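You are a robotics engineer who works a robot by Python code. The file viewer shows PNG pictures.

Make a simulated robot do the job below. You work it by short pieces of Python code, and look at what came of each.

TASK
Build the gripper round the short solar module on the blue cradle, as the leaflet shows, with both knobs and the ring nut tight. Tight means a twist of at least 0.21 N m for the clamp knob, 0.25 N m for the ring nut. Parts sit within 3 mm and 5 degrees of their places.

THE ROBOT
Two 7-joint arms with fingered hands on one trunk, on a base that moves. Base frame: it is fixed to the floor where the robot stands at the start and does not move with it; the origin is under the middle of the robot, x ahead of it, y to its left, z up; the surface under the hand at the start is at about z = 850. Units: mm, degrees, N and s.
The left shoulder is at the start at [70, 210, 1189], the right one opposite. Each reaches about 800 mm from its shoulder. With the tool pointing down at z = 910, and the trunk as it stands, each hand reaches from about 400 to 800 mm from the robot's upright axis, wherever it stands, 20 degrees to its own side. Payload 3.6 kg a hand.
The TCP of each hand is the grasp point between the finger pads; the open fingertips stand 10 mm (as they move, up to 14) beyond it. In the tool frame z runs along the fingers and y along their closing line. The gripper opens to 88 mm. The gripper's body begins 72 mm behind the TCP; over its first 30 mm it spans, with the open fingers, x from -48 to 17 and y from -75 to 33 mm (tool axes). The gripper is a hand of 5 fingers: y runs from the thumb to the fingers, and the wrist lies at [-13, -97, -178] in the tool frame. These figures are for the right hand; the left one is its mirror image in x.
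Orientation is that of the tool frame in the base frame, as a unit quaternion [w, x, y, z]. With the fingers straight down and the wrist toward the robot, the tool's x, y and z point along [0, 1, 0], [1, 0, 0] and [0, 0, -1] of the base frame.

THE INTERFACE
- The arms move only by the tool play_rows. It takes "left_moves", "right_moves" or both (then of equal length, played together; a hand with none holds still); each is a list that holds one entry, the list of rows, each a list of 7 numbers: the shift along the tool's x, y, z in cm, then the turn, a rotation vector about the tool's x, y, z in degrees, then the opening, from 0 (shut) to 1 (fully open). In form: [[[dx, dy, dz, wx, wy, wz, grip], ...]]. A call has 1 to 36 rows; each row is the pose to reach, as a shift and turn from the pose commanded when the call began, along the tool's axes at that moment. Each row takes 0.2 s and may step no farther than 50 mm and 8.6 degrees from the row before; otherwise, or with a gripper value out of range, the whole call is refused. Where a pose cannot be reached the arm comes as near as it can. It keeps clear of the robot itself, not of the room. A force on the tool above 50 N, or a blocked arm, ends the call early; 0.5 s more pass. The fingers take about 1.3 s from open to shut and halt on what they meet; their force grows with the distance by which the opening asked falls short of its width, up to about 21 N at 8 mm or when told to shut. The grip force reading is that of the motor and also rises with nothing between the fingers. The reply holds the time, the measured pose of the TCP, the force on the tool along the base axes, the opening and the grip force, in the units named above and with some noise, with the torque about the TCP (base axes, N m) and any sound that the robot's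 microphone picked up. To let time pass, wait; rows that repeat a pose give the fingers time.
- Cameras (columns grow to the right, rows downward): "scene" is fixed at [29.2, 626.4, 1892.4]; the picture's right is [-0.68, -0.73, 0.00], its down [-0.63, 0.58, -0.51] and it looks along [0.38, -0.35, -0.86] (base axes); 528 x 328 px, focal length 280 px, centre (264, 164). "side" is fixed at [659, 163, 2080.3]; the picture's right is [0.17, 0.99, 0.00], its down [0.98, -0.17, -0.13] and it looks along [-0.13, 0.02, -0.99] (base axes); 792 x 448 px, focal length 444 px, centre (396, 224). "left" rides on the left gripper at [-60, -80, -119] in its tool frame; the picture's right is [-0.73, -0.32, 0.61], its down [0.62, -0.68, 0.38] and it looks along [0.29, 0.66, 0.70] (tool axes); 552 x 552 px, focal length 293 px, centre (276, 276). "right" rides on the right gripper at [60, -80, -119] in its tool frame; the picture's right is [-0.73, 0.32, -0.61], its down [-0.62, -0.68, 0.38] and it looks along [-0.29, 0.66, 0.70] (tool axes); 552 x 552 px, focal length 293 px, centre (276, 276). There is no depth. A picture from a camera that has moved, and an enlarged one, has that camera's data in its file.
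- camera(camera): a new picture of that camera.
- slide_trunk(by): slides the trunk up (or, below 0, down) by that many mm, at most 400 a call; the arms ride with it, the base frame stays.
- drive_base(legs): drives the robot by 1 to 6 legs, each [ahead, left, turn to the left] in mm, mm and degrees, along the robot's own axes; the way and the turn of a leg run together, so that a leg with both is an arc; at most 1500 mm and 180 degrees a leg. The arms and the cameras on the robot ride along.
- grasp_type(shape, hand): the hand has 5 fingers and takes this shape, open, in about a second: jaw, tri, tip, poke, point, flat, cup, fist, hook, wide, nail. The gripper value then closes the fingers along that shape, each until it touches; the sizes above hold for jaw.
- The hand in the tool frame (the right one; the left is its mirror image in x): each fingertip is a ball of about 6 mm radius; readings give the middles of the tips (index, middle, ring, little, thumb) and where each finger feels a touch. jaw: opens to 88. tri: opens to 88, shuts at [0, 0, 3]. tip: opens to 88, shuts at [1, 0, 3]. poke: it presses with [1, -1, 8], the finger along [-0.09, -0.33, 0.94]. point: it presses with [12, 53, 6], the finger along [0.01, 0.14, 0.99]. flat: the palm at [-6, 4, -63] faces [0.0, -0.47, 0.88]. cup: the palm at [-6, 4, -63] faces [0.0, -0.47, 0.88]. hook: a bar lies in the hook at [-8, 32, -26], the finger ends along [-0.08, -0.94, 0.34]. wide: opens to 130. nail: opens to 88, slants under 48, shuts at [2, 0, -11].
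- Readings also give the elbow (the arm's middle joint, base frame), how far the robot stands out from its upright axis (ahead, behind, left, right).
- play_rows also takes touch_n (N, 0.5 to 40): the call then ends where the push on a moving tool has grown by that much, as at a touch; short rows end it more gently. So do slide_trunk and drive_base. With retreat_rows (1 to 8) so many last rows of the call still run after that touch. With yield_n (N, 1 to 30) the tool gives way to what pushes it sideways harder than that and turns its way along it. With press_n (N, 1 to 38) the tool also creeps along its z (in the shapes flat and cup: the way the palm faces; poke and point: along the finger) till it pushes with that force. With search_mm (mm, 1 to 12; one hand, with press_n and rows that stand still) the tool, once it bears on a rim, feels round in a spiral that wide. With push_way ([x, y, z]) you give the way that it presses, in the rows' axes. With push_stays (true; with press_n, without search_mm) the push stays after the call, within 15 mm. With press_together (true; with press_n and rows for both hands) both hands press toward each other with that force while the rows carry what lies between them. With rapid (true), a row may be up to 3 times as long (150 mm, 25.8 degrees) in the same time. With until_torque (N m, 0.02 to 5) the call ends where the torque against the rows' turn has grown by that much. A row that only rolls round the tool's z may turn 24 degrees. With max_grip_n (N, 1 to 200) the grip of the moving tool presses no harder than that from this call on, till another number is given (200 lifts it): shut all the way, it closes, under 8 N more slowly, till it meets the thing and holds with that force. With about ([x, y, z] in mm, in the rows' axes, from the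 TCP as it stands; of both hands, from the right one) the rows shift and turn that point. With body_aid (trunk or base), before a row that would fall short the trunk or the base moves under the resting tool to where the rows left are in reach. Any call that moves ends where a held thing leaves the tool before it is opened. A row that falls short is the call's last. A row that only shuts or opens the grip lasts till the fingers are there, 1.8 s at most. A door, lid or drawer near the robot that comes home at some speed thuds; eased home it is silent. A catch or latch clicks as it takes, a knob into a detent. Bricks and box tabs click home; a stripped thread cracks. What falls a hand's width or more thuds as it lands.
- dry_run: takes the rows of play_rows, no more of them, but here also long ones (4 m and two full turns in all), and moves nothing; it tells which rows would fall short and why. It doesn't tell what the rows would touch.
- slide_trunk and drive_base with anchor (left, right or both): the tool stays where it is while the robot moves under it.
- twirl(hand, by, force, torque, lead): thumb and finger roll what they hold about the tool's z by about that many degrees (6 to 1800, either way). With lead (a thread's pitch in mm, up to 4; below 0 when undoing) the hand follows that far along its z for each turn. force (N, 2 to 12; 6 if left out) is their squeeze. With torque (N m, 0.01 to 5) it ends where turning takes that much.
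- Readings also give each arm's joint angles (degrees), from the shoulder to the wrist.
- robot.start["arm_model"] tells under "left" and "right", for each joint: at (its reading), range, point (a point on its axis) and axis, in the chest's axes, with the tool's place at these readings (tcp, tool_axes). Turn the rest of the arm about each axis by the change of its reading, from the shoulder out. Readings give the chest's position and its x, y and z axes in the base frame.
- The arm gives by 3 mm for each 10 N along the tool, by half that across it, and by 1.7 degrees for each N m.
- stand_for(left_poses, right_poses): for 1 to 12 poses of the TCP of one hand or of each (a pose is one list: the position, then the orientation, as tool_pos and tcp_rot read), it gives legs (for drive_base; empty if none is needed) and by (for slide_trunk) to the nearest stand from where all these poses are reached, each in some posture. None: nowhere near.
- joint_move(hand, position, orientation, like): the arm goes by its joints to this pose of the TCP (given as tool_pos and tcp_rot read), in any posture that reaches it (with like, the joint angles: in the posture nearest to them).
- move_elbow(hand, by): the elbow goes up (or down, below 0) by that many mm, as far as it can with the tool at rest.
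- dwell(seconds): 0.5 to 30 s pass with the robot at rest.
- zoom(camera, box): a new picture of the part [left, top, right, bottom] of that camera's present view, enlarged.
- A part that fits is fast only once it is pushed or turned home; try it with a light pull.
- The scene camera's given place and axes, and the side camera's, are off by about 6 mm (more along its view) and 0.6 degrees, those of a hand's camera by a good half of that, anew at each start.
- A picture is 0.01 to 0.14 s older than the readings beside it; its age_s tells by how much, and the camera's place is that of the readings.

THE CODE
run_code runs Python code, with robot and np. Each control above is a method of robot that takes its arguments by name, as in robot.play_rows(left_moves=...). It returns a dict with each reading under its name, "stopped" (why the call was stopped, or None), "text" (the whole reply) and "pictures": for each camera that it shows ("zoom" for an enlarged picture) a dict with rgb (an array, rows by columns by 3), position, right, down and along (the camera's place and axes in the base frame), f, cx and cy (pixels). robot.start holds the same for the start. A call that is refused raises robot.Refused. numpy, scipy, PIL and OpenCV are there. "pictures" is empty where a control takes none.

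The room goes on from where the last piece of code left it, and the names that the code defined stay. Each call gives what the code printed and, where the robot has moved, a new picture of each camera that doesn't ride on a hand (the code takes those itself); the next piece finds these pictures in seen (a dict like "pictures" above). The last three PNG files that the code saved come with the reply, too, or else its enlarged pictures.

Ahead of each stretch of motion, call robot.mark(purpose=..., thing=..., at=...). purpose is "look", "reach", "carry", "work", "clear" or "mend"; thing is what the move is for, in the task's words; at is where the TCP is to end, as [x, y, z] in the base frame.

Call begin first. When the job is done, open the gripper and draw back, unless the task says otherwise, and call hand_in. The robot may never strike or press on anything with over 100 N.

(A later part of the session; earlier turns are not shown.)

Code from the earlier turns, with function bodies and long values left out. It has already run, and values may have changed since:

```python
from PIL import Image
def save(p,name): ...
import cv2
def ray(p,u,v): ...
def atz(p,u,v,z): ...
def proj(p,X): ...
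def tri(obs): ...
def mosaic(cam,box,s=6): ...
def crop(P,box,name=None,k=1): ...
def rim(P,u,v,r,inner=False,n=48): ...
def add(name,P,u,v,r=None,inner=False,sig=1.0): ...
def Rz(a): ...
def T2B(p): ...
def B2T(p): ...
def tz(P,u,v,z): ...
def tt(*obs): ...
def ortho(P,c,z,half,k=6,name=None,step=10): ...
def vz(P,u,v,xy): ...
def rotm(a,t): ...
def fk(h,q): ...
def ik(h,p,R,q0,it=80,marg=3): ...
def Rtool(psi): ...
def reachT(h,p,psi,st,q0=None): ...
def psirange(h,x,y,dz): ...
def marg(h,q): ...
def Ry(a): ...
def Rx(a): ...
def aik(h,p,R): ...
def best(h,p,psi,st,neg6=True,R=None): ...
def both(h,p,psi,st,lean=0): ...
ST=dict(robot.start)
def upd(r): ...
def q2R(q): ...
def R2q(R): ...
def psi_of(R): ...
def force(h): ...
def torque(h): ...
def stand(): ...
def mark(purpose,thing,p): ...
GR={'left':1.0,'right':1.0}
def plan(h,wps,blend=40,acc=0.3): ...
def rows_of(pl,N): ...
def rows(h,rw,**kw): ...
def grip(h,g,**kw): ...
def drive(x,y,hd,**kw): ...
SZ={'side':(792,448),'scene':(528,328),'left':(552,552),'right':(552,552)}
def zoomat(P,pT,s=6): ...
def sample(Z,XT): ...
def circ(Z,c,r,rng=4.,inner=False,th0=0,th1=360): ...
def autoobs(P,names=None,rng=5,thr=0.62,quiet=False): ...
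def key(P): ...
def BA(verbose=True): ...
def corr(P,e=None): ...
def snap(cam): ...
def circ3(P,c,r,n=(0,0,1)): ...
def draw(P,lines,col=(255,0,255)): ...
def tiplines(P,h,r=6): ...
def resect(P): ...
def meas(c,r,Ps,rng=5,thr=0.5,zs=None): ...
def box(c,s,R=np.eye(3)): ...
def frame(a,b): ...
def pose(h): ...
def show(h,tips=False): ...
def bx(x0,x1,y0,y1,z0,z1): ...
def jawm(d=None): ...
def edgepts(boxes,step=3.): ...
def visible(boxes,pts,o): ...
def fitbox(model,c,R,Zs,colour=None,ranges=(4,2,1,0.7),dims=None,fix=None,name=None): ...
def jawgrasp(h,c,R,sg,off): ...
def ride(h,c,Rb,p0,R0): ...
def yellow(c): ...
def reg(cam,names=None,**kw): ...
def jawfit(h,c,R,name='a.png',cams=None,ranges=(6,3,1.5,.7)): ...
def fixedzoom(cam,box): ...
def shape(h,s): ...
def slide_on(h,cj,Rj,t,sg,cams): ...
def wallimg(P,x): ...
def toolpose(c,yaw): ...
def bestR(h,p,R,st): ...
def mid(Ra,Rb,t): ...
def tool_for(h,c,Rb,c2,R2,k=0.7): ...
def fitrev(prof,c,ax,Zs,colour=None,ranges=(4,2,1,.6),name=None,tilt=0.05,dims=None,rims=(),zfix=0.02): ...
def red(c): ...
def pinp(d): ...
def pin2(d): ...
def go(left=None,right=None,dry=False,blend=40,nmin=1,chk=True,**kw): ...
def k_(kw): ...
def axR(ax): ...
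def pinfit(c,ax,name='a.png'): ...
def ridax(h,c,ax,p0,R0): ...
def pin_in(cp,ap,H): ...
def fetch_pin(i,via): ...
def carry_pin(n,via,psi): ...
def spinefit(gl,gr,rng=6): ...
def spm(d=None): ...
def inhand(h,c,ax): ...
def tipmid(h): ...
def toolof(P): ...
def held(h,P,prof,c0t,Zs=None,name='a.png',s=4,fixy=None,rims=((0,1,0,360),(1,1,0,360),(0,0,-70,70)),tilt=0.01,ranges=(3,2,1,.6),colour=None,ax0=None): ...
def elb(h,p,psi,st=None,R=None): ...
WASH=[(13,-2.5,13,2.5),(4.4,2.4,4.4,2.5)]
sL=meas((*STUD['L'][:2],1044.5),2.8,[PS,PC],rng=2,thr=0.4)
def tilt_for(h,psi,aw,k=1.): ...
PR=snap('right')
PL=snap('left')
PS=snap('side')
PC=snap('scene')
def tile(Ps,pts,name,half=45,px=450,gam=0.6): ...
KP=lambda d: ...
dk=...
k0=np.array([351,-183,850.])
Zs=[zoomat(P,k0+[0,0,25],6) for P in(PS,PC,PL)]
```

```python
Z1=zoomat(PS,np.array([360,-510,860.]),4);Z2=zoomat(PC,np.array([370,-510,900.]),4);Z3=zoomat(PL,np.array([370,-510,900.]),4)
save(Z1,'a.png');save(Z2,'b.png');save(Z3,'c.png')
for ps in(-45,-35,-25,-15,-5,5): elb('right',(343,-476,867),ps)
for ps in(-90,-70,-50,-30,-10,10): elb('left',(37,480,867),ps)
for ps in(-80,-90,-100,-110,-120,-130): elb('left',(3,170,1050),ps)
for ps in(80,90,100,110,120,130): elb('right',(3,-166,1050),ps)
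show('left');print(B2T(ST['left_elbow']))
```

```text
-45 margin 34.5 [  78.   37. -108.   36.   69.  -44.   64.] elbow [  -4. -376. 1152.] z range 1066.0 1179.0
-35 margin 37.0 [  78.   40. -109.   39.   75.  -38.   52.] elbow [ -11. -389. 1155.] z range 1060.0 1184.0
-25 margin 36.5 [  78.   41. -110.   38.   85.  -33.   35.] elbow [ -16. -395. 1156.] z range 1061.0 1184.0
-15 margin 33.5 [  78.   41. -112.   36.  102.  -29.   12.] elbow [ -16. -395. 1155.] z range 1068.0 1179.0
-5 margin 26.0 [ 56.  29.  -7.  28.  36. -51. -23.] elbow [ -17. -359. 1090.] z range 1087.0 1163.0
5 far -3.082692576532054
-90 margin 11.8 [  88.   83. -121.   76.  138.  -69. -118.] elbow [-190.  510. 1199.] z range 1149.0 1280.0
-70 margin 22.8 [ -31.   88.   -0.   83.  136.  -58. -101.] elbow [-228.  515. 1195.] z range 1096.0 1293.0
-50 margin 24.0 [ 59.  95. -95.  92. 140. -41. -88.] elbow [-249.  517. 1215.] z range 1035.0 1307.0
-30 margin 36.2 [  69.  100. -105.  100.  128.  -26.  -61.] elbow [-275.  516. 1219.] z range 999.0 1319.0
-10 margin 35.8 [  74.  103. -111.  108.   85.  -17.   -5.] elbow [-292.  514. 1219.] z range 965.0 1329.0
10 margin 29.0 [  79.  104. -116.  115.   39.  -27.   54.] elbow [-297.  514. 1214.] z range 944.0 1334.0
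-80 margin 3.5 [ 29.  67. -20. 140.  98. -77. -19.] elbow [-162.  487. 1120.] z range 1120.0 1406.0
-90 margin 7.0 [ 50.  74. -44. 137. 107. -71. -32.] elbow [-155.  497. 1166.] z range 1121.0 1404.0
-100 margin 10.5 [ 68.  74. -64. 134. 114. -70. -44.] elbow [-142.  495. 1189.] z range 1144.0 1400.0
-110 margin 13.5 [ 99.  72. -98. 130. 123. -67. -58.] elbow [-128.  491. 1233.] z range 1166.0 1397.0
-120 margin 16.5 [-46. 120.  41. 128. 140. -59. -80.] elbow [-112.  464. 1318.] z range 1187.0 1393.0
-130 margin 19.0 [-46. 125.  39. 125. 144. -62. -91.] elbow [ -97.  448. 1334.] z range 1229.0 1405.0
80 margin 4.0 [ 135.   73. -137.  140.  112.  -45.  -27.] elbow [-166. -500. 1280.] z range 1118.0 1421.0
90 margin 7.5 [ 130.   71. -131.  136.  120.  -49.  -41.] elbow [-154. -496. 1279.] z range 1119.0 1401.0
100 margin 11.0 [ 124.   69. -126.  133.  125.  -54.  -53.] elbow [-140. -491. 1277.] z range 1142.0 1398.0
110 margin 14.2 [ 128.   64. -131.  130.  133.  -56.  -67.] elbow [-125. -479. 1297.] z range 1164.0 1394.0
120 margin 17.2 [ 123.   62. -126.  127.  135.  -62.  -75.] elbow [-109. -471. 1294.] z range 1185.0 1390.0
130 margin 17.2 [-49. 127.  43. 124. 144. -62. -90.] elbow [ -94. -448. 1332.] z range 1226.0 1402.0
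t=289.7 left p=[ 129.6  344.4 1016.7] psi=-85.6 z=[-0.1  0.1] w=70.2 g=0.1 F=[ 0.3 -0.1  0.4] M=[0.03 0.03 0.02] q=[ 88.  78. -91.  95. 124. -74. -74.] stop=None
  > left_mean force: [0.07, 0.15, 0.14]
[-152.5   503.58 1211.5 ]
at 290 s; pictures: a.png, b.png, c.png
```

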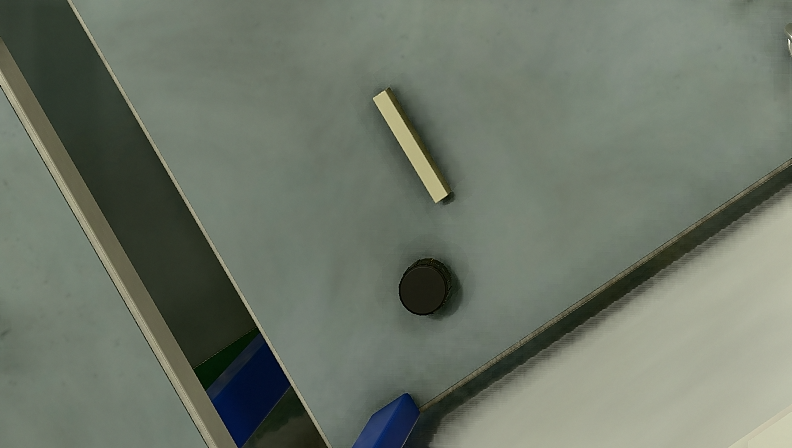

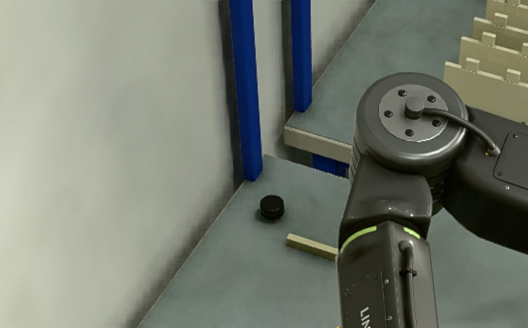

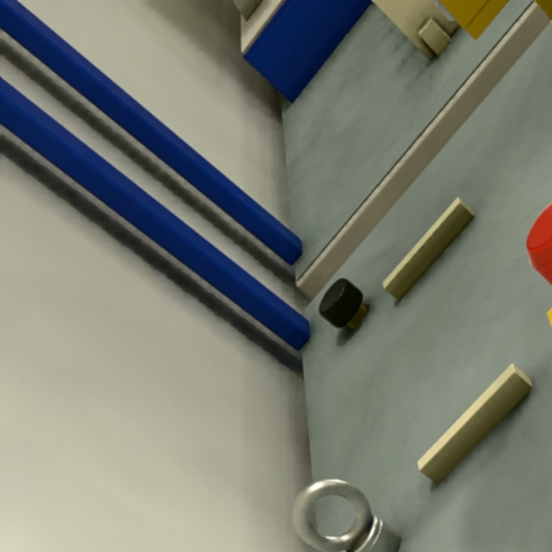

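```python
for uv in[(407,393),(419,409),(376,413)]: print(uv,tz(Z1,*uv,850))
print('strip',tz(Z1,380,95,862),tz(Z1,444,198,862))
for uv in[(245,181),(256,181),(262,172)]: print(uv,tz(Z2,*uv,850))
Zl=zoomat(PS,np.array([36,480,860.]),3);save(Zl,'a.png')
```

```text
(407, 393) [ 395.35 -525.58  850.  ]
(419, 409) [ 408.17 -524.19  850.  ]
(376, 413) [ 394.92 -549.14  850.  ]
strip [ 222.98 -438.41  862.  ] [ 302.3  -437.29  862.  ]
(245, 181) [ 407.97 -522.53  850.  ]
(256, 181) [ 394.29 -528.79  850.  ]
(262, 172) [ 394.93 -548.56  850.  ]
at 290 s; pictures: a.png
```

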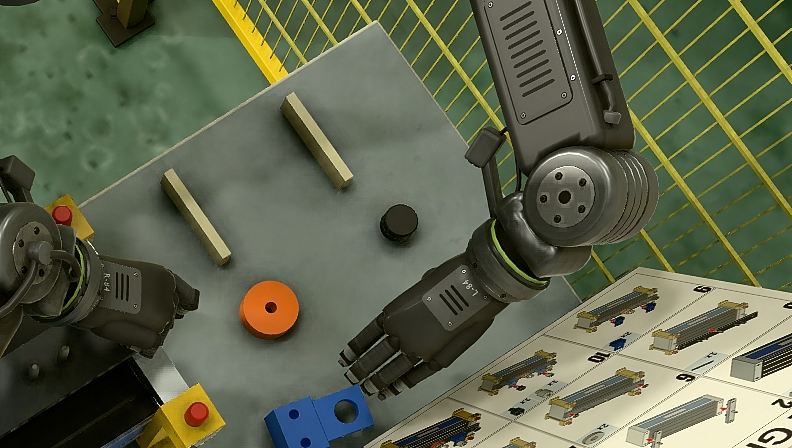

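```python
kR=np.array([343.0,-476.0,850]);kL=np.array([37.3,480.5,850])
WR=[((3.6,168,1090),55),((190,-190,1100),15),((335,-465,1000),-12),((kR[0],kR[1],912),-15,None,0.7)]
WL=[((60,455,1000),-50),((kL[0],kL[1],912),-40,None,0.7)]
if go(left=WL,right=WR,dry=True,blend=50):
    mark('reach','clamp knobs',(kR[0],kR[1],867))
    go(left=WL,right=WR,blend=50)
    shape('right','tip');shape('left','tip')
    PR=snap('right');PL=snap('left');save(PR,'a.png');save(PL,'b.png')
```

```text
23 rows: every row is in reach
t=294.9 left p=[ 36.2 481.  910.6] psi=-40.1 z=[ 0.1 -0.2] w=70.2 g=0.0 F=[-0.3  0.2 -0.3] M=[0.02 0.02 0.  ] q=[  79.  103. -106.  101.  125.  -41.  -66.] stop=None
t=294.9 right p=[ 343.7 -477.2  910.4] psi=-14.9 z=[ 0.1 -0.1] w=36.0 g=0.2 F=[-0.1 -0.7 -1.5] M=[0.   0.   0.04] q=[  80.   49. -100.   47.   85.  -36.   20.] stop=None
t=295.8 right p=[ 343.9 -477.3  910.2] psi=-14.9 z=[ 0.2 -0.1] w=82.3 g=0.0 F=[0.3 0.4 0.4] M=[ 0.03 -0.01 -0.01] q=[  80.   49. -100.   46.   85.  -36.   19.] stop=None
  tips [[-0.4, 47.9, 2.3], [-6.9, -3.2, -40.7], [-21.5, -6.2, -46.9], [-30.8, -7.3, -51.4], [0.5, -48.6, 1.9]]
t=296.7 left p=[ 36.4 480.9 910.7] psi=-40.2 z=[ 0.1 -0.2] w=80.4 g=0.0 F=[-0.3  1.  -0.2] M=[-0.01 -0.02 -0.01] q=[  79.  103. -106.  101.  125.  -41.  -66.] stop=None
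  tips [[0.1, 47.1, 3.8], [7.3, -3.1, -36.7], [20.4, -4.5, -43.3], [30.4, -6.9, -47.3], [0.0, -50.2, 0.5]]
at 297 s; pictures: scene, side, a.png, b.png
```

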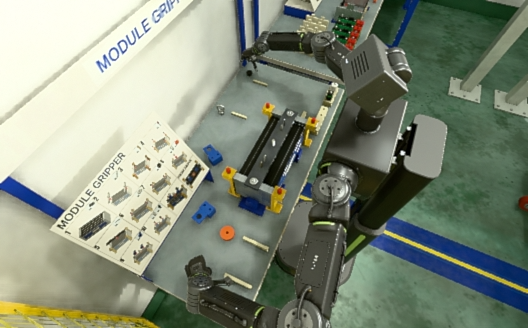

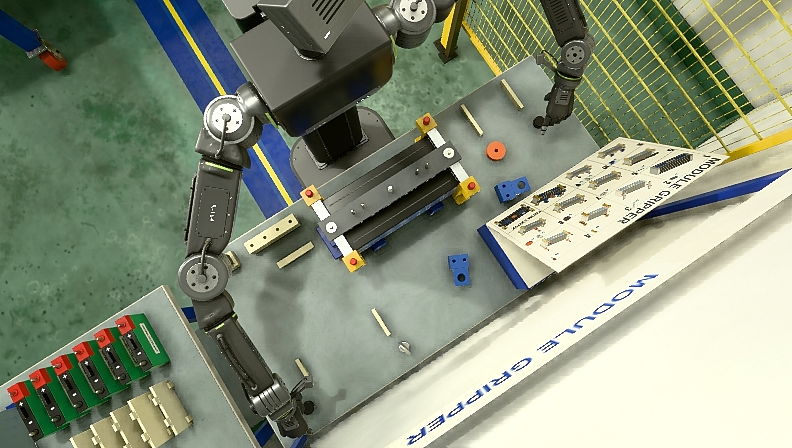

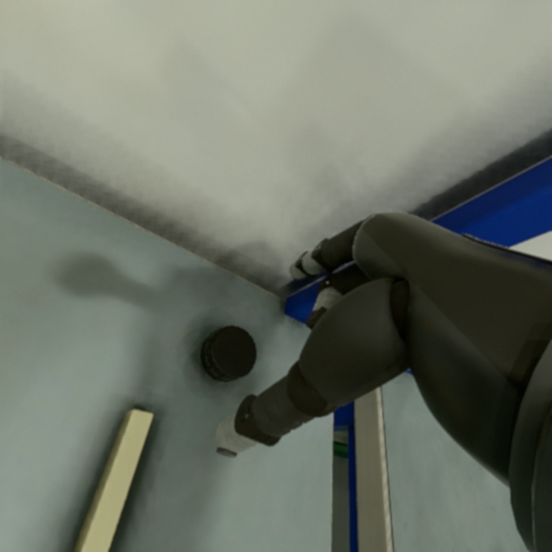

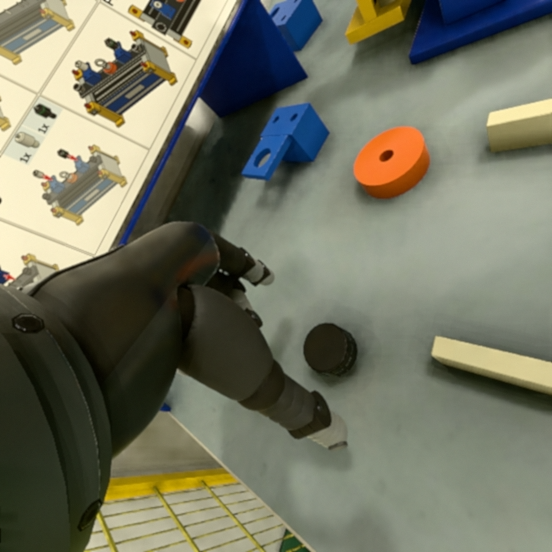

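```python
PS=snap('side');PC=snap('scene')
KNOB=[(16,7.5,16,22),(16,22,15,23)];KR=[(1,1,0,360),(0,0,-80,80)]
kR2,ax=fitrev(KNOB,kR,(0,0,1),[zoomat(PR,kR+[0,0,15],5)],None,(3,2,1,.6),'a.png',tilt=2,rims=KR,zfix=3)
PL=reg('left')
kL2,ax=fitrev(KNOB,kL,(0,0,1),[zoomat(PL,kL+[0,0,15],5),zoomat(PS,kL+[0,0,15],6)],None,(3,2,1,.6),'b.png',tilt=2,rims=KR,zfix=3)
sL=meas((*sL[:2],1044.8),3,[PS,PC],rng=2,thr=0.4)
sR=meas((2.5,-166,1044.8),3,[PS,PC],rng=2,thr=0.4)
sC=meas((2.95,1.65,1055),4,[PS,PC],rng=2,thr=0.4)
tile([PS,PC],[sL,sR,sC],'c.png',25,350)
print(toolof(PR)[0],toolof(PL)[0])
```

```text
rev [ 342.2  -478.52  850.18] tilt [-0.04  4.11] n [73] inl 0.85 
left B1b(-0.3,1.2 r4.4 q0.75) B2a(-0.7,0.5 r4.3 q0.90) B2b(-0.6,0.4 r4.4 q0.71) B2c(-1.0,0.4 r11.1 q0.93) Spacer(-0.2,0.1 r5.5 q1.00)
 resect 5 [-0.41  0.2  -0.22  0.05 -0.01  0.06] 0.36
  rev [ 37.17 480.09 850.96] tilt [0.15 0.53] n [75, 61] inl 0.93 
  meas [   3.31  170.31 1044.29]  side:(3.2,170.3) r2.9 q0.88 scene:(3.4,170.4) r2.9 q0.89
  meas [   2.5  -165.59 1044.82]  side:(2.6,-165.5) r3.0 q0.85 scene:(2.4,-165.7) r3.2 q0.65
  meas [   2.22    1.73 1057.39]  side:(2.2,1.6) r4.0 q0.83 scene:(2.2,2.1) r4.4 q0.61
[ 342.77 -478.59  912.2 ] [ 36.79 481.48 910.75]
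at 297 s; pictures: scene, side, a.png, b.png, c.png
```

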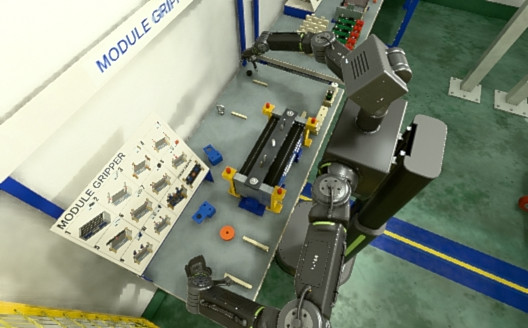

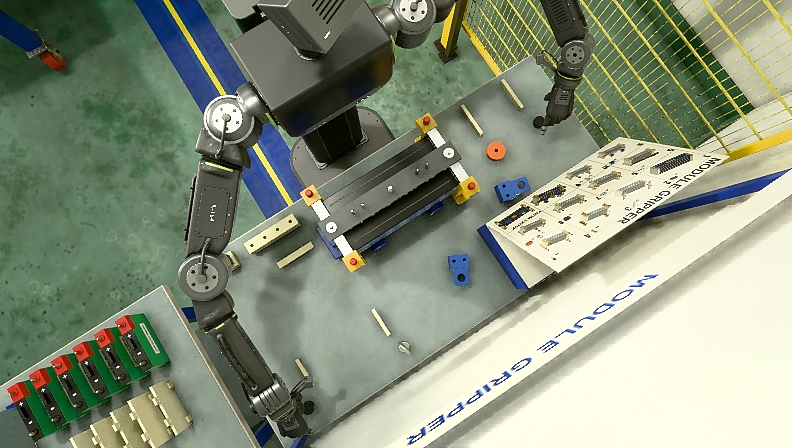

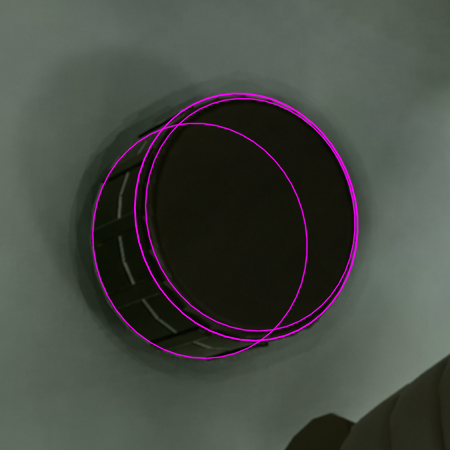

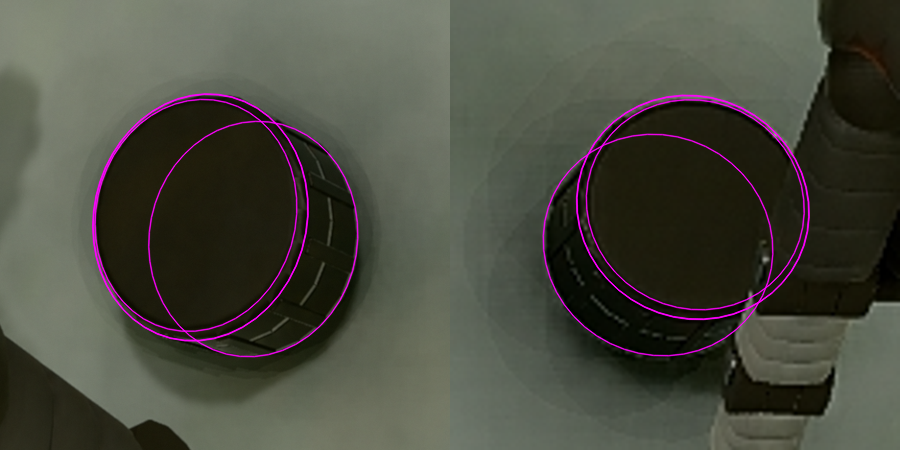

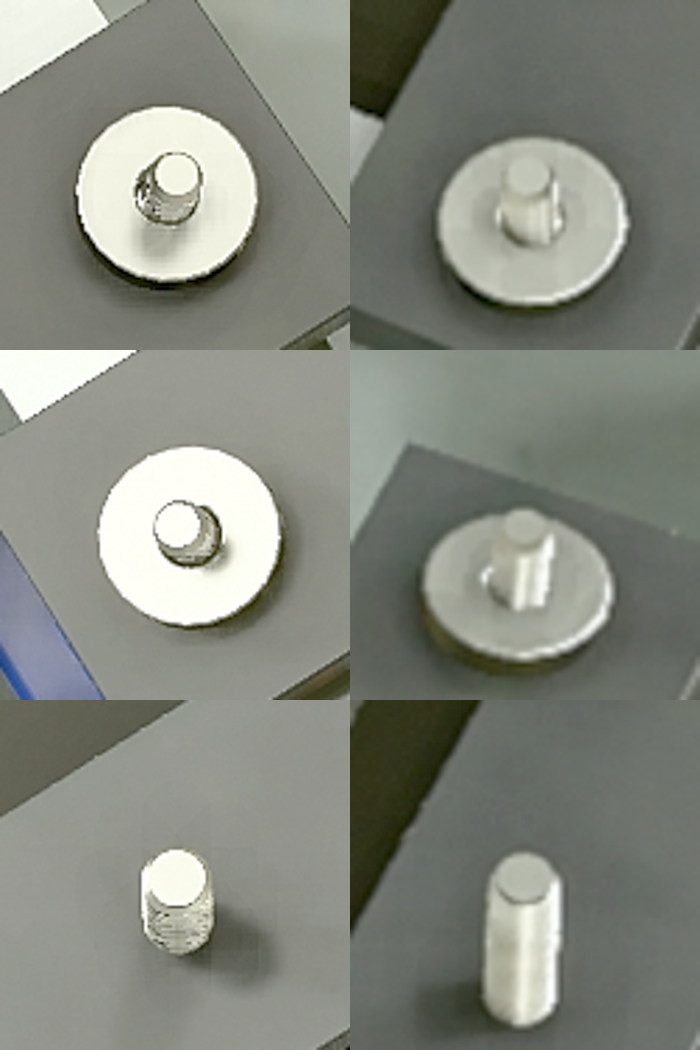

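```python
tR=np.array([343,-476,868.5])-Rtool(-15)@[0.6,-0.5,0];tL=np.array([37.25,480.3,868.5])-Rtool(-40)@[-0.5,-0.8,0]
go(left=[(tL,-40,0.56,0.5)],right=[(tR,-15,0.56,0.5)],touch_n=6)
mark('work','clamp knobs',tR)
r=upd(robot.play_rows(left_moves=[[[0,0,0,0,0,0,0]]],right_moves=[[[0,0,0,0,0,0,0]]],max_grip_n=10));GR['left']=GR['right']=0
show('left',True);show('right',True)
PR=snap('right');PL=snap('left');tile([PR],[kR+[0,0,15]],'a.png',35);tile([PL],[kL+[0,0,15]],'b.png',35)
```

```text
t=299.9 left p=[ 37.4 479.4 870.6] psi=-40.2 z=[ 0.1 -0.2] w=48.6 g=0.1 F=[-0.6  1.2  0. ] M=[-0.01  0.02 -0.01] q=[  78.   99. -112.   97.  132.  -35.  -74.] stop=None
t=299.9 right p=[ 342.7 -477.6  869.5] psi=-14.9 z=[ 0.2 -0.1] w=49.8 g=0.1 F=[ 0.3 -0.6 -0.6] M=[ 0.02  0.   -0.02] q=[ 74.  45. -97.  40.  88. -32.  15.] stop=None
t=301.8 left p=[ 37.5 479.4 870.8] psi=-40.2 z=[ 0.1 -0.2] w=24.6 g=4.6 F=[0.4 0.1 0.2] M=[-0.01  0.03 -0.01] q=[  78.   99. -112.   97.  132.  -35.  -74.] stop=None
  tips [[-0.4, 18.4, 4.2], [6.7, -2.7, -45.5], [20.9, -5.9, -51.0], [29.0, -7.0, -55.3], [0.1, -21.9, 3.3]]
  > left_mean force: [-0.04, -0.09, 0.13]
  > left_touch: [[-0.9, 12.8, 4.4], -, -, -, [-1.9, -16.9, 2.7]]
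t=301.8 right p=[ 342.9 -477.1  869.5] psi=-14.9 z=[ 0.2 -0.1] w=26.4 g=10.4 F=[0.3 0.1 0.7] M=[-0.   -0.01  0.01] q=[ 74.  45. -97.  40.  88. -32.  15.] stop=None
  tips [[0.5, 17.2, 2.7], [-7.1, -2.6, -44.9], [-21.2, -6.3, -51.2], [-30.2, -7.0, -55.8], [-0.2, -20.6, 1.8]]
  > right_mean force: [0.04, -0.01, 0.12]
  > right_touch: [[0.9, 14.4, 2.3], -, -, -, [-1.4, -16.1, 2.0]]
at 302 s; pictures: scene, side, a.png, b.png
```

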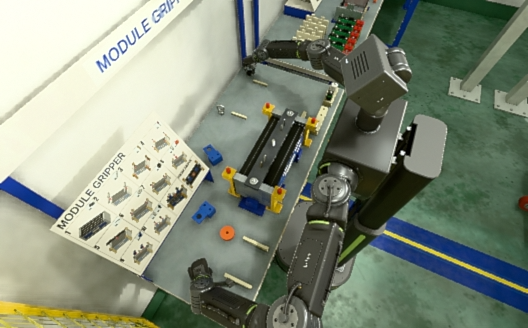

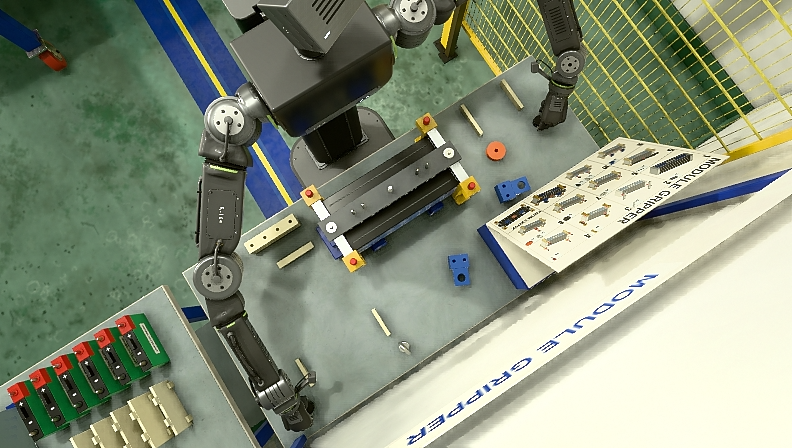

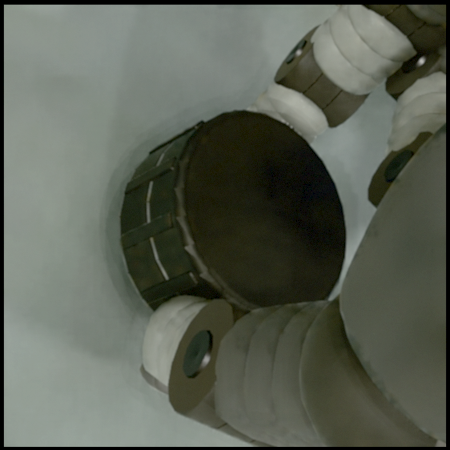

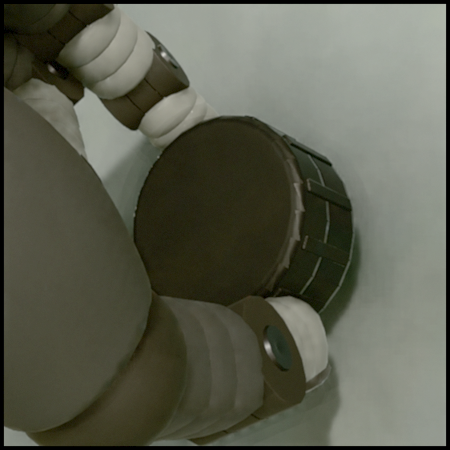

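```python
mark('carry','clamp knobs',(2.5,-165.6,1058))
go(left=[(tL+[0,0,30],None,0,0.5)],right=[(tR+[0,0,30],None,0,0.5)])
show('left',True);show('right',True)
PR=snap('right');PL=snap('left')
KNOB=[(16.2,7.5,16.2,21.8),(16.2,21.8,15,23)]
def knobpose(h,P,name,c0=(0,-1,18.5)):
    tm=tipmid(h);p,R=toolof(P);cb=p+R@np.array(c0,float);Z=zoomat(P,cb+[0,0,14],4)
    c,ax=fitrev(KNOB,cb,-R[:,2],[Z],None,(3,2,1,.6),name,tilt=0.02,rims=KR,zfix=0.1)
    o=R.T@(B2T(corr(Z)['position'])-p);a=R.T@ax;m=R.T@(c-p)+a*16;d=m-o;m2=o+d*(tm[1]-o[1])/d[1]
    print('  knob mid raw',m,'fixed',m2,'axis',a,'tipmid',tm);return m2-16*a,a
bR,aR=knobpose('right',PR,'a.png');bL,aL=knobpose('left',PL,'b.png')
```

```text
t=302.9 left p=[ 36.4 480.  899.1] psi=-40.2 z=[ 0.1 -0.1] w=25.4 g=4.9 F=[ 0.1 -0.   1. ] M=[0.03 0.03 0.01] q=[  79.  102. -108.  101.  126.  -39.  -67.] stop=None
  > left_touch: [[-1.2, 14.4, 2.8], -, -, -, [-1.2, -17.9, 2.8]]
t=302.9 right p=[ 342.8 -475.6  898.9] psi=-14.9 z=[ 0.2 -0.2] w=26.4 g=10.2 F=[-0.  -0.1 -0.7] M=[0.   0.01 0.  ] q=[  80.   48. -102.   46.   87.  -35.   20.] stop=None
  > right_touch: [[0.0, 15.1, 3.2], -, -, -, [-1.2, -16.4, 1.8]]
t=302.9 left p=[ 36.4 480.  899.1] psi=-40.2 z=[ 0.1 -0.1] w=25.4 g=4.9 F=[ 0.1 -0.   1. ] M=[0.03 0.03 0.01] q=[  79.  102. -108.  101.  126.  -39.  -67.] stop=None
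  tips [[0.1, 17.4, 3.7], [7.0, -2.4, -46.7], [20.6, -6.1, -52.7], [30.2, -5.7, -57.6], [0.1, -21.9, 3.3]]
  > left_touch: [[-1.2, 14.4, 2.8], -, -, -, [-1.2, -17.9, 2.8]]
t=302.9 right p=[ 342.8 -475.6  898.9] psi=-14.9 z=[ 0.2 -0.2] w=26.4 g=10.2 F=[-0.  -0.1 -0.7] M=[0.   0.01 0.  ] q=[  80.   48. -102.   46.   87.  -35.   20.] stop=None
  tips [[0.5, 17.2, 2.7], [-6.8, -1.2, -49.9], [-21.0, -4.6, -55.7], [-30.9, -5.6, -59.6], [-0.2, -20.6, 1.8]]
  > right_touch: [[0.0, 15.1, 3.2], -, -, -, [-1.2, -16.4, 1.8]]
  rev [ 338.72 -475.41  883.79] tilt [ 8.12 -1.18] n [59] inl 0.94 
  knob mid raw [ 1.22 -0.47  0.97] fixed [ 2.17 -1.7  -0.86] axis [ 0.02  0.14 -0.99] tipmid [ 0.15 -1.7   2.25]
  rev [ 41.7  476.74 869.87] tilt [5.79 2.17] n [53] inl 0.86 
  knob mid raw [ 3.32  6.22 12.59] fixed [-2.89 -2.25 -0.7 ] axis [ 0.09  0.05 -0.99] tipmid [ 0.1  -2.25  3.5 ]
at 303 s; pictures: scene, side, a.png, b.png
```

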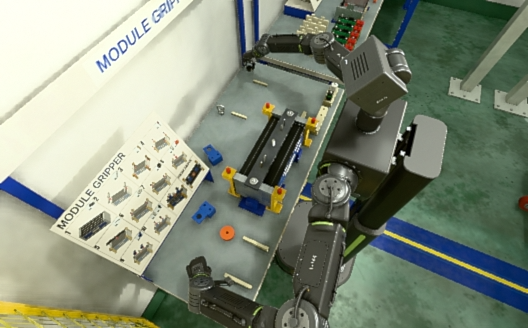

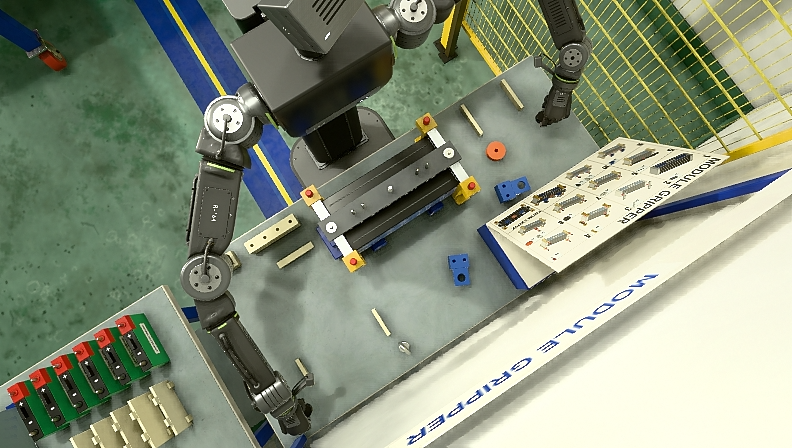

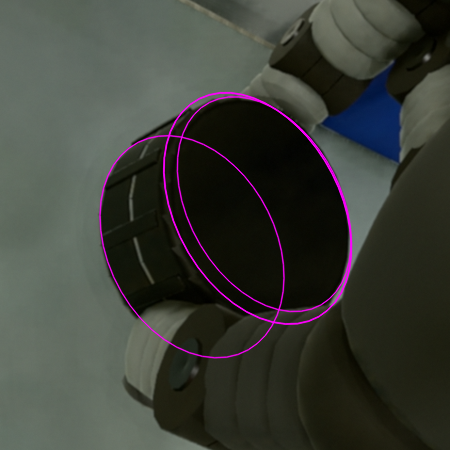

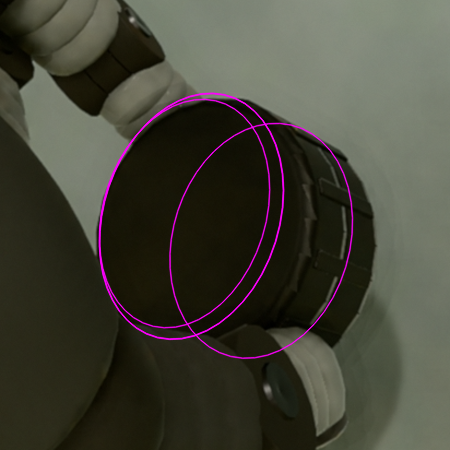

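```python
def boost(Z,g=0.45):
    Q=dict(Z);Q['rgb']=(255*(np.asarray(Z['rgb'])/255.)**g).astype(np.uint8);return Q
def knobview(h,P,b,a,name):
    p,R=toolof(P);c=p+R@b;ax=R@a;Z=boost(zoomat(P,c+ax*14,5));Z=crop(Z,(0,0,552,552),None,1.7)
    Zd=draw(Z,[circ3(None,c+ax*z,r,ax) for r,z in((16,7),(16,22),(14.7,23))])
    Image.fromarray(np.hstack([Z['rgb'],Zd['rgb']])).save(name);return Z
ZR=knobview('right',PR,np.array([0,-1.5,18.5]),np.array([0,0,-1.]),'a.png')
ZL=knobview('left',PL,np.array([0,-2,19.5]),np.array([0,0,-1.]),'b.png')
```

```text
at 303 s; pictures: a.png, b.png
```

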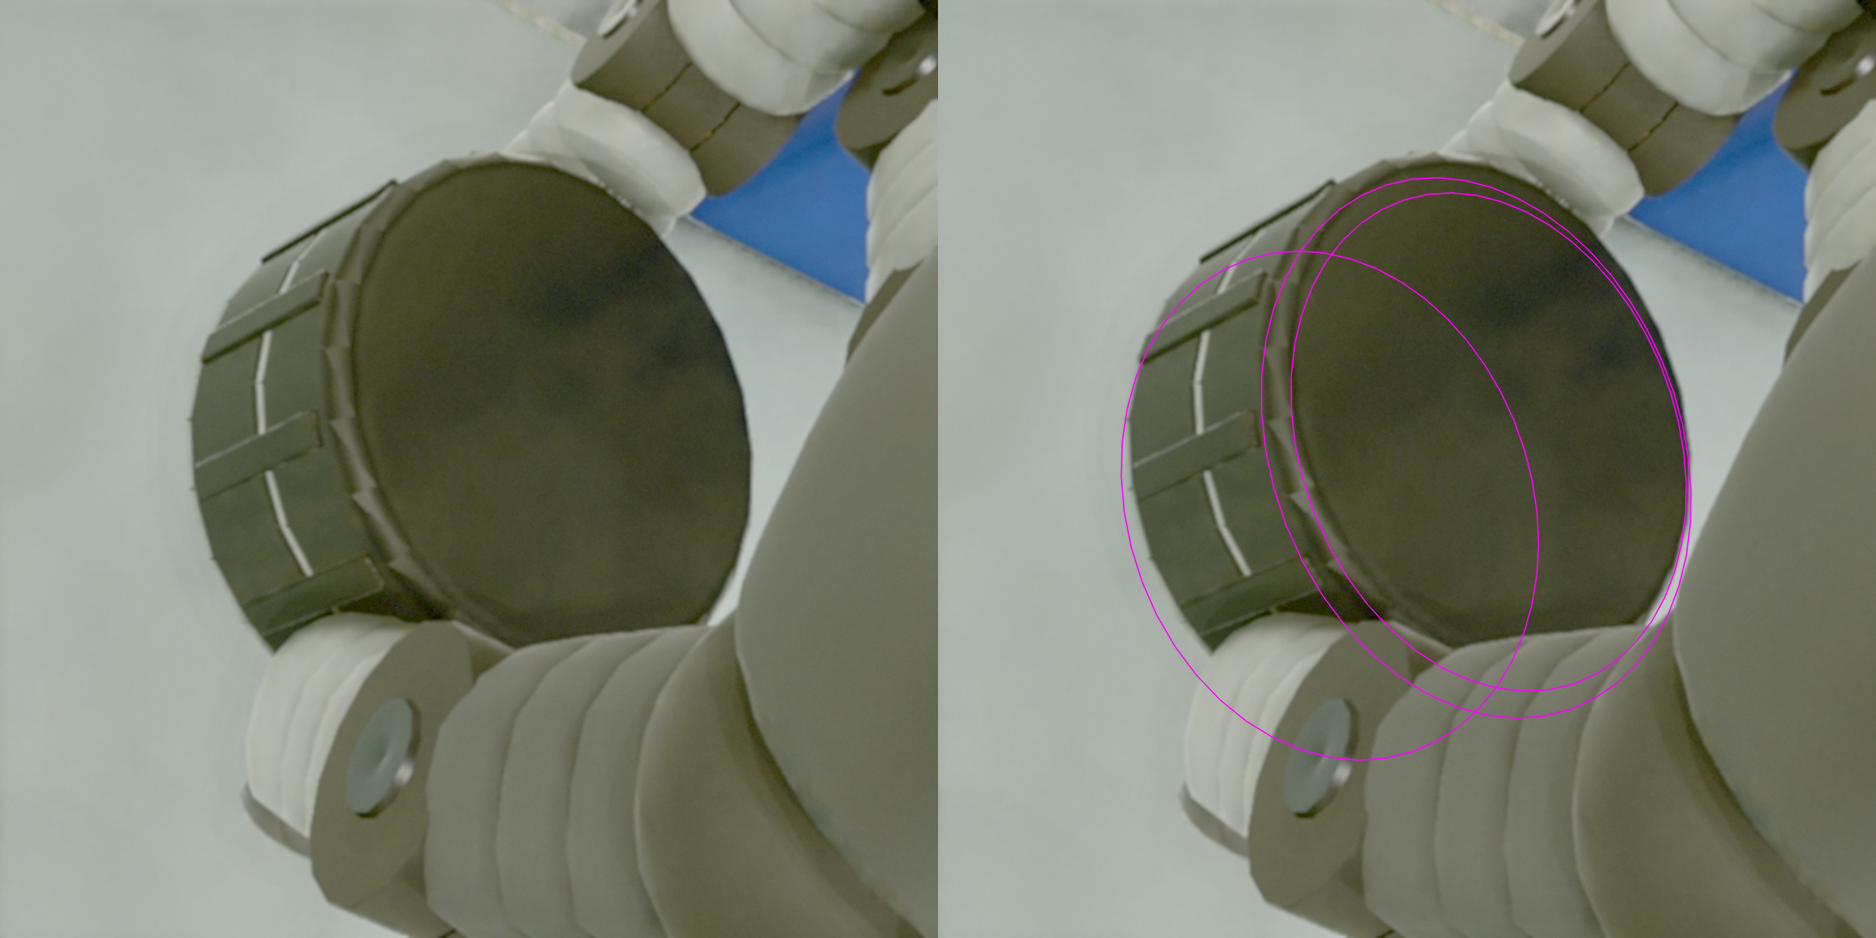

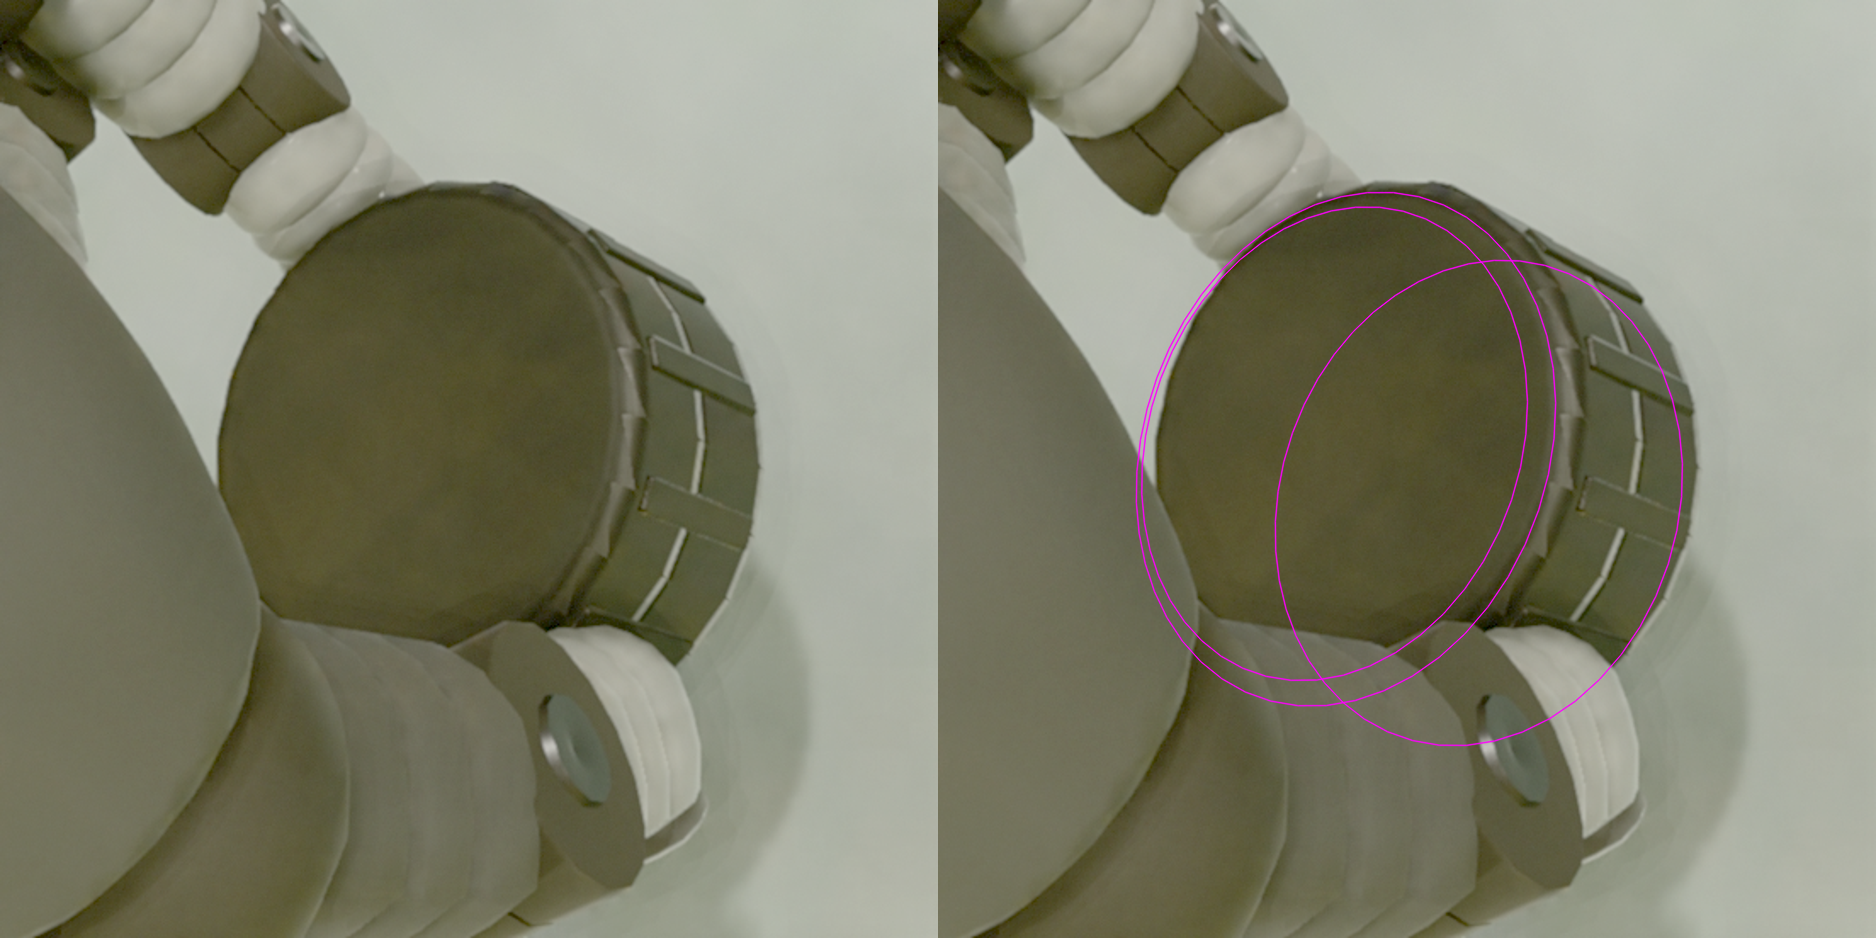

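```python
KNOB=[(16.2,7.3,16.2,21.8),(16.2,21.8,14.9,23)]
def knobpose(h,P,name,c0,tilt=0.1,fixy=True):
    tm=tipmid(h);p,R=toolof(P);cb=p+R@np.array(c0,float);Z=boost(zoomat(P,cb+[0,0,14],5))
    rim=[(1,1,60,300),(0,0,-60,60),(0,1,-60,60)]
    c,ax=fitrev(KNOB,cb,-R[:,2],[Z],None,(1.5,1,.6),name,tilt=tilt,rims=rim,zfix=0.5)
    o=R.T@(B2T(corr(Z)['position'])-p);a=R.T@ax;m=R.T@(c-p)+a*16;d=m-o;m2=o+d*(tm[1]-o[1])/d[1]
    print('  knob mid raw',m,'fixed',m2,'axis',a,'tipmid',tm);return (m2 if fixy else m)-16*a,a
bR,aR=knobpose('right',PR,'a.png',(1,-0.6,18.5),fixy=False);bL,aL=knobpose('left',PL,'b.png',(-1.2,-2,19.5),fixy=False)
RR=Rtool(108);RL=Rtool(-90)
hR=np.array([sR[0],sR[1],1051])-RR@bR;hL=np.array([sL[0],sL[1],1051])-RL@bL;print(hR,hL)
WR=[((335,-465,1000),-10),((190,-330,1100),40),((hR[0]+12,hR[1]-20,1105),100),(hR,108,None,0.5)]
WL=[((36,470,1000),-45),((25,350,1105),-70),((hL[0]+3,hL[1]+20,1105),-88),(hL,-90,None,0.5)]
go(left=WL,right=WR,dry=True,blend=[50,60,20])
```

```text
rev [ 342.93 -478.08  880.35] tilt [-1.43  1.64] n [61] inl 0.86 
  knob mid raw [-0.21  1.51  4.26] fixed [ 2.28 -1.7  -0.51] axis [ 0.02 -0.03 -1.  ] tipmid [ 0.15 -1.7   2.25]
  rev [ 32.99 479.38 879.43] tilt [ 3.39 -1.41] n [51] inl 0.89 
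  knob mid raw [-1.45 -2.02  2.98] fixed [-1.62 -2.25  2.61] axis [ 0.02  0.06 -1.  ] tipmid [ 0.1  -2.25  3.5 ]
[   2.6  -167.68 1071.25] [   5.07  167.31 1069.94]
22 rows: every row is in reach
at 303 s; pictures: scene, side, a.png, b.png
```

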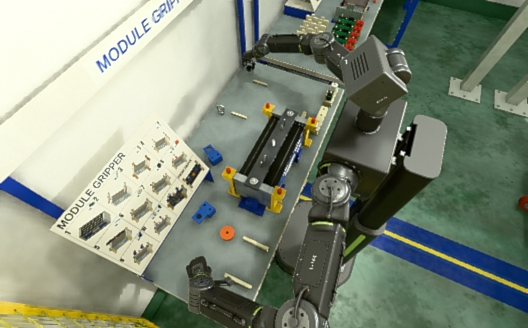

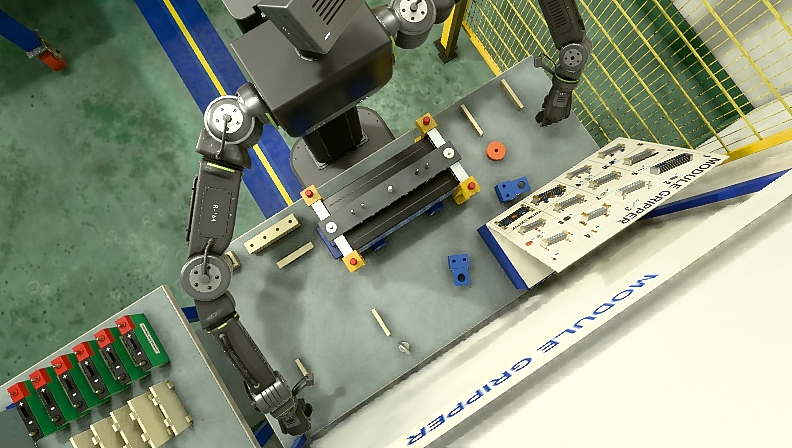

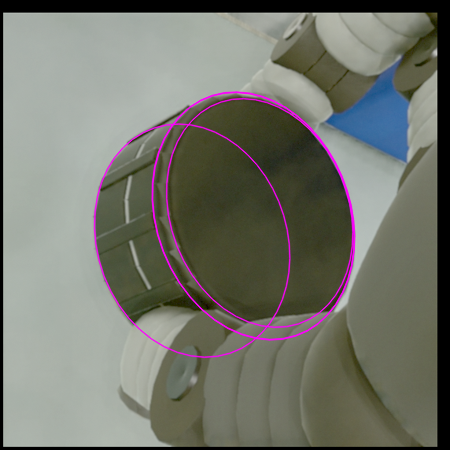

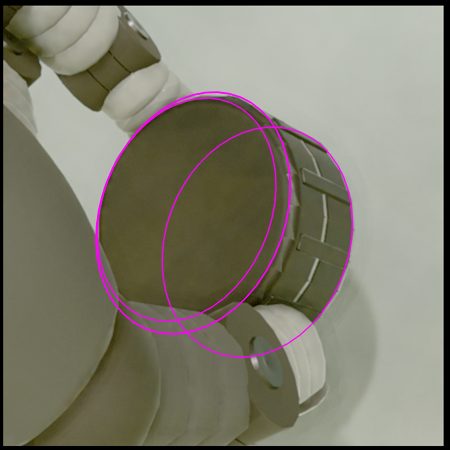

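```python
bR=np.array([0.7,0.2,18.8]);bL=np.array([-0.7,-1.0,20.3])
hR=np.array([sR[0],sR[1],1051])-RR@bR;hL=np.array([sL[0],sL[1],1051])-RL@bL;print(hR,hL)
WR=[((335,-465,1000),-10),((190,-330,1100),40),((hR[0]+12,hR[1]-20,1105),100),(hR,108,None,0.5)]
WL=[((36,470,1000),-45),((25,350,1105),-70),((hL[0]+3,hL[1]+20,1105),-88),(hL,-90,None,0.5)]
go(left=WL,right=WR,blend=[50,60,20])
PR=snap('right');PL=snap('left');PS=snap('side');PC=snap('scene')
print(toolof(PR)[0],toolof(PL)[0])
tile([PR,PL,PS,PC],[sR+[0,0,5],sL+[0,0,5]],'c.png',40,480)
```

```text
[   3.23 -165.57 1069.8 ] [   4.01  169.31 1071.3 ]
t=308.2 left p=[   4.8  170.6 1071.7] psi=-89.9 z=[0.  0.1] w=25.5 g=4.9 F=[ 0.1 -0.1  0.6] M=[ 0.02 -0.01  0.  ] q=[ 85.  78. -78. 138. 114. -64. -33.] stop=None
  > left_touch: [[-1.5, 14.3, 3.4], -, -, -, [0.2, -18.2, 3.1]]
t=308.2 right p=[   2.1 -165.9 1071.4] psi=107.9 z=[-0.3  0.2] w=26.4 g=10.1 F=[ 0.1 -0.3  0.2] M=[-0.01 -0.01 -0.03] q=[ 96.  71. -90. 132. 124. -69. -53.] stop=None
  > right_touch: [[1.2, 13.9, 2.7], -, -, -, [0.0, -16.9, 2.4]]
[   3.54 -165.25 1073.51] [   4.26  171.28 1072.19]
at 308 s; pictures: scene, side, c.png
```

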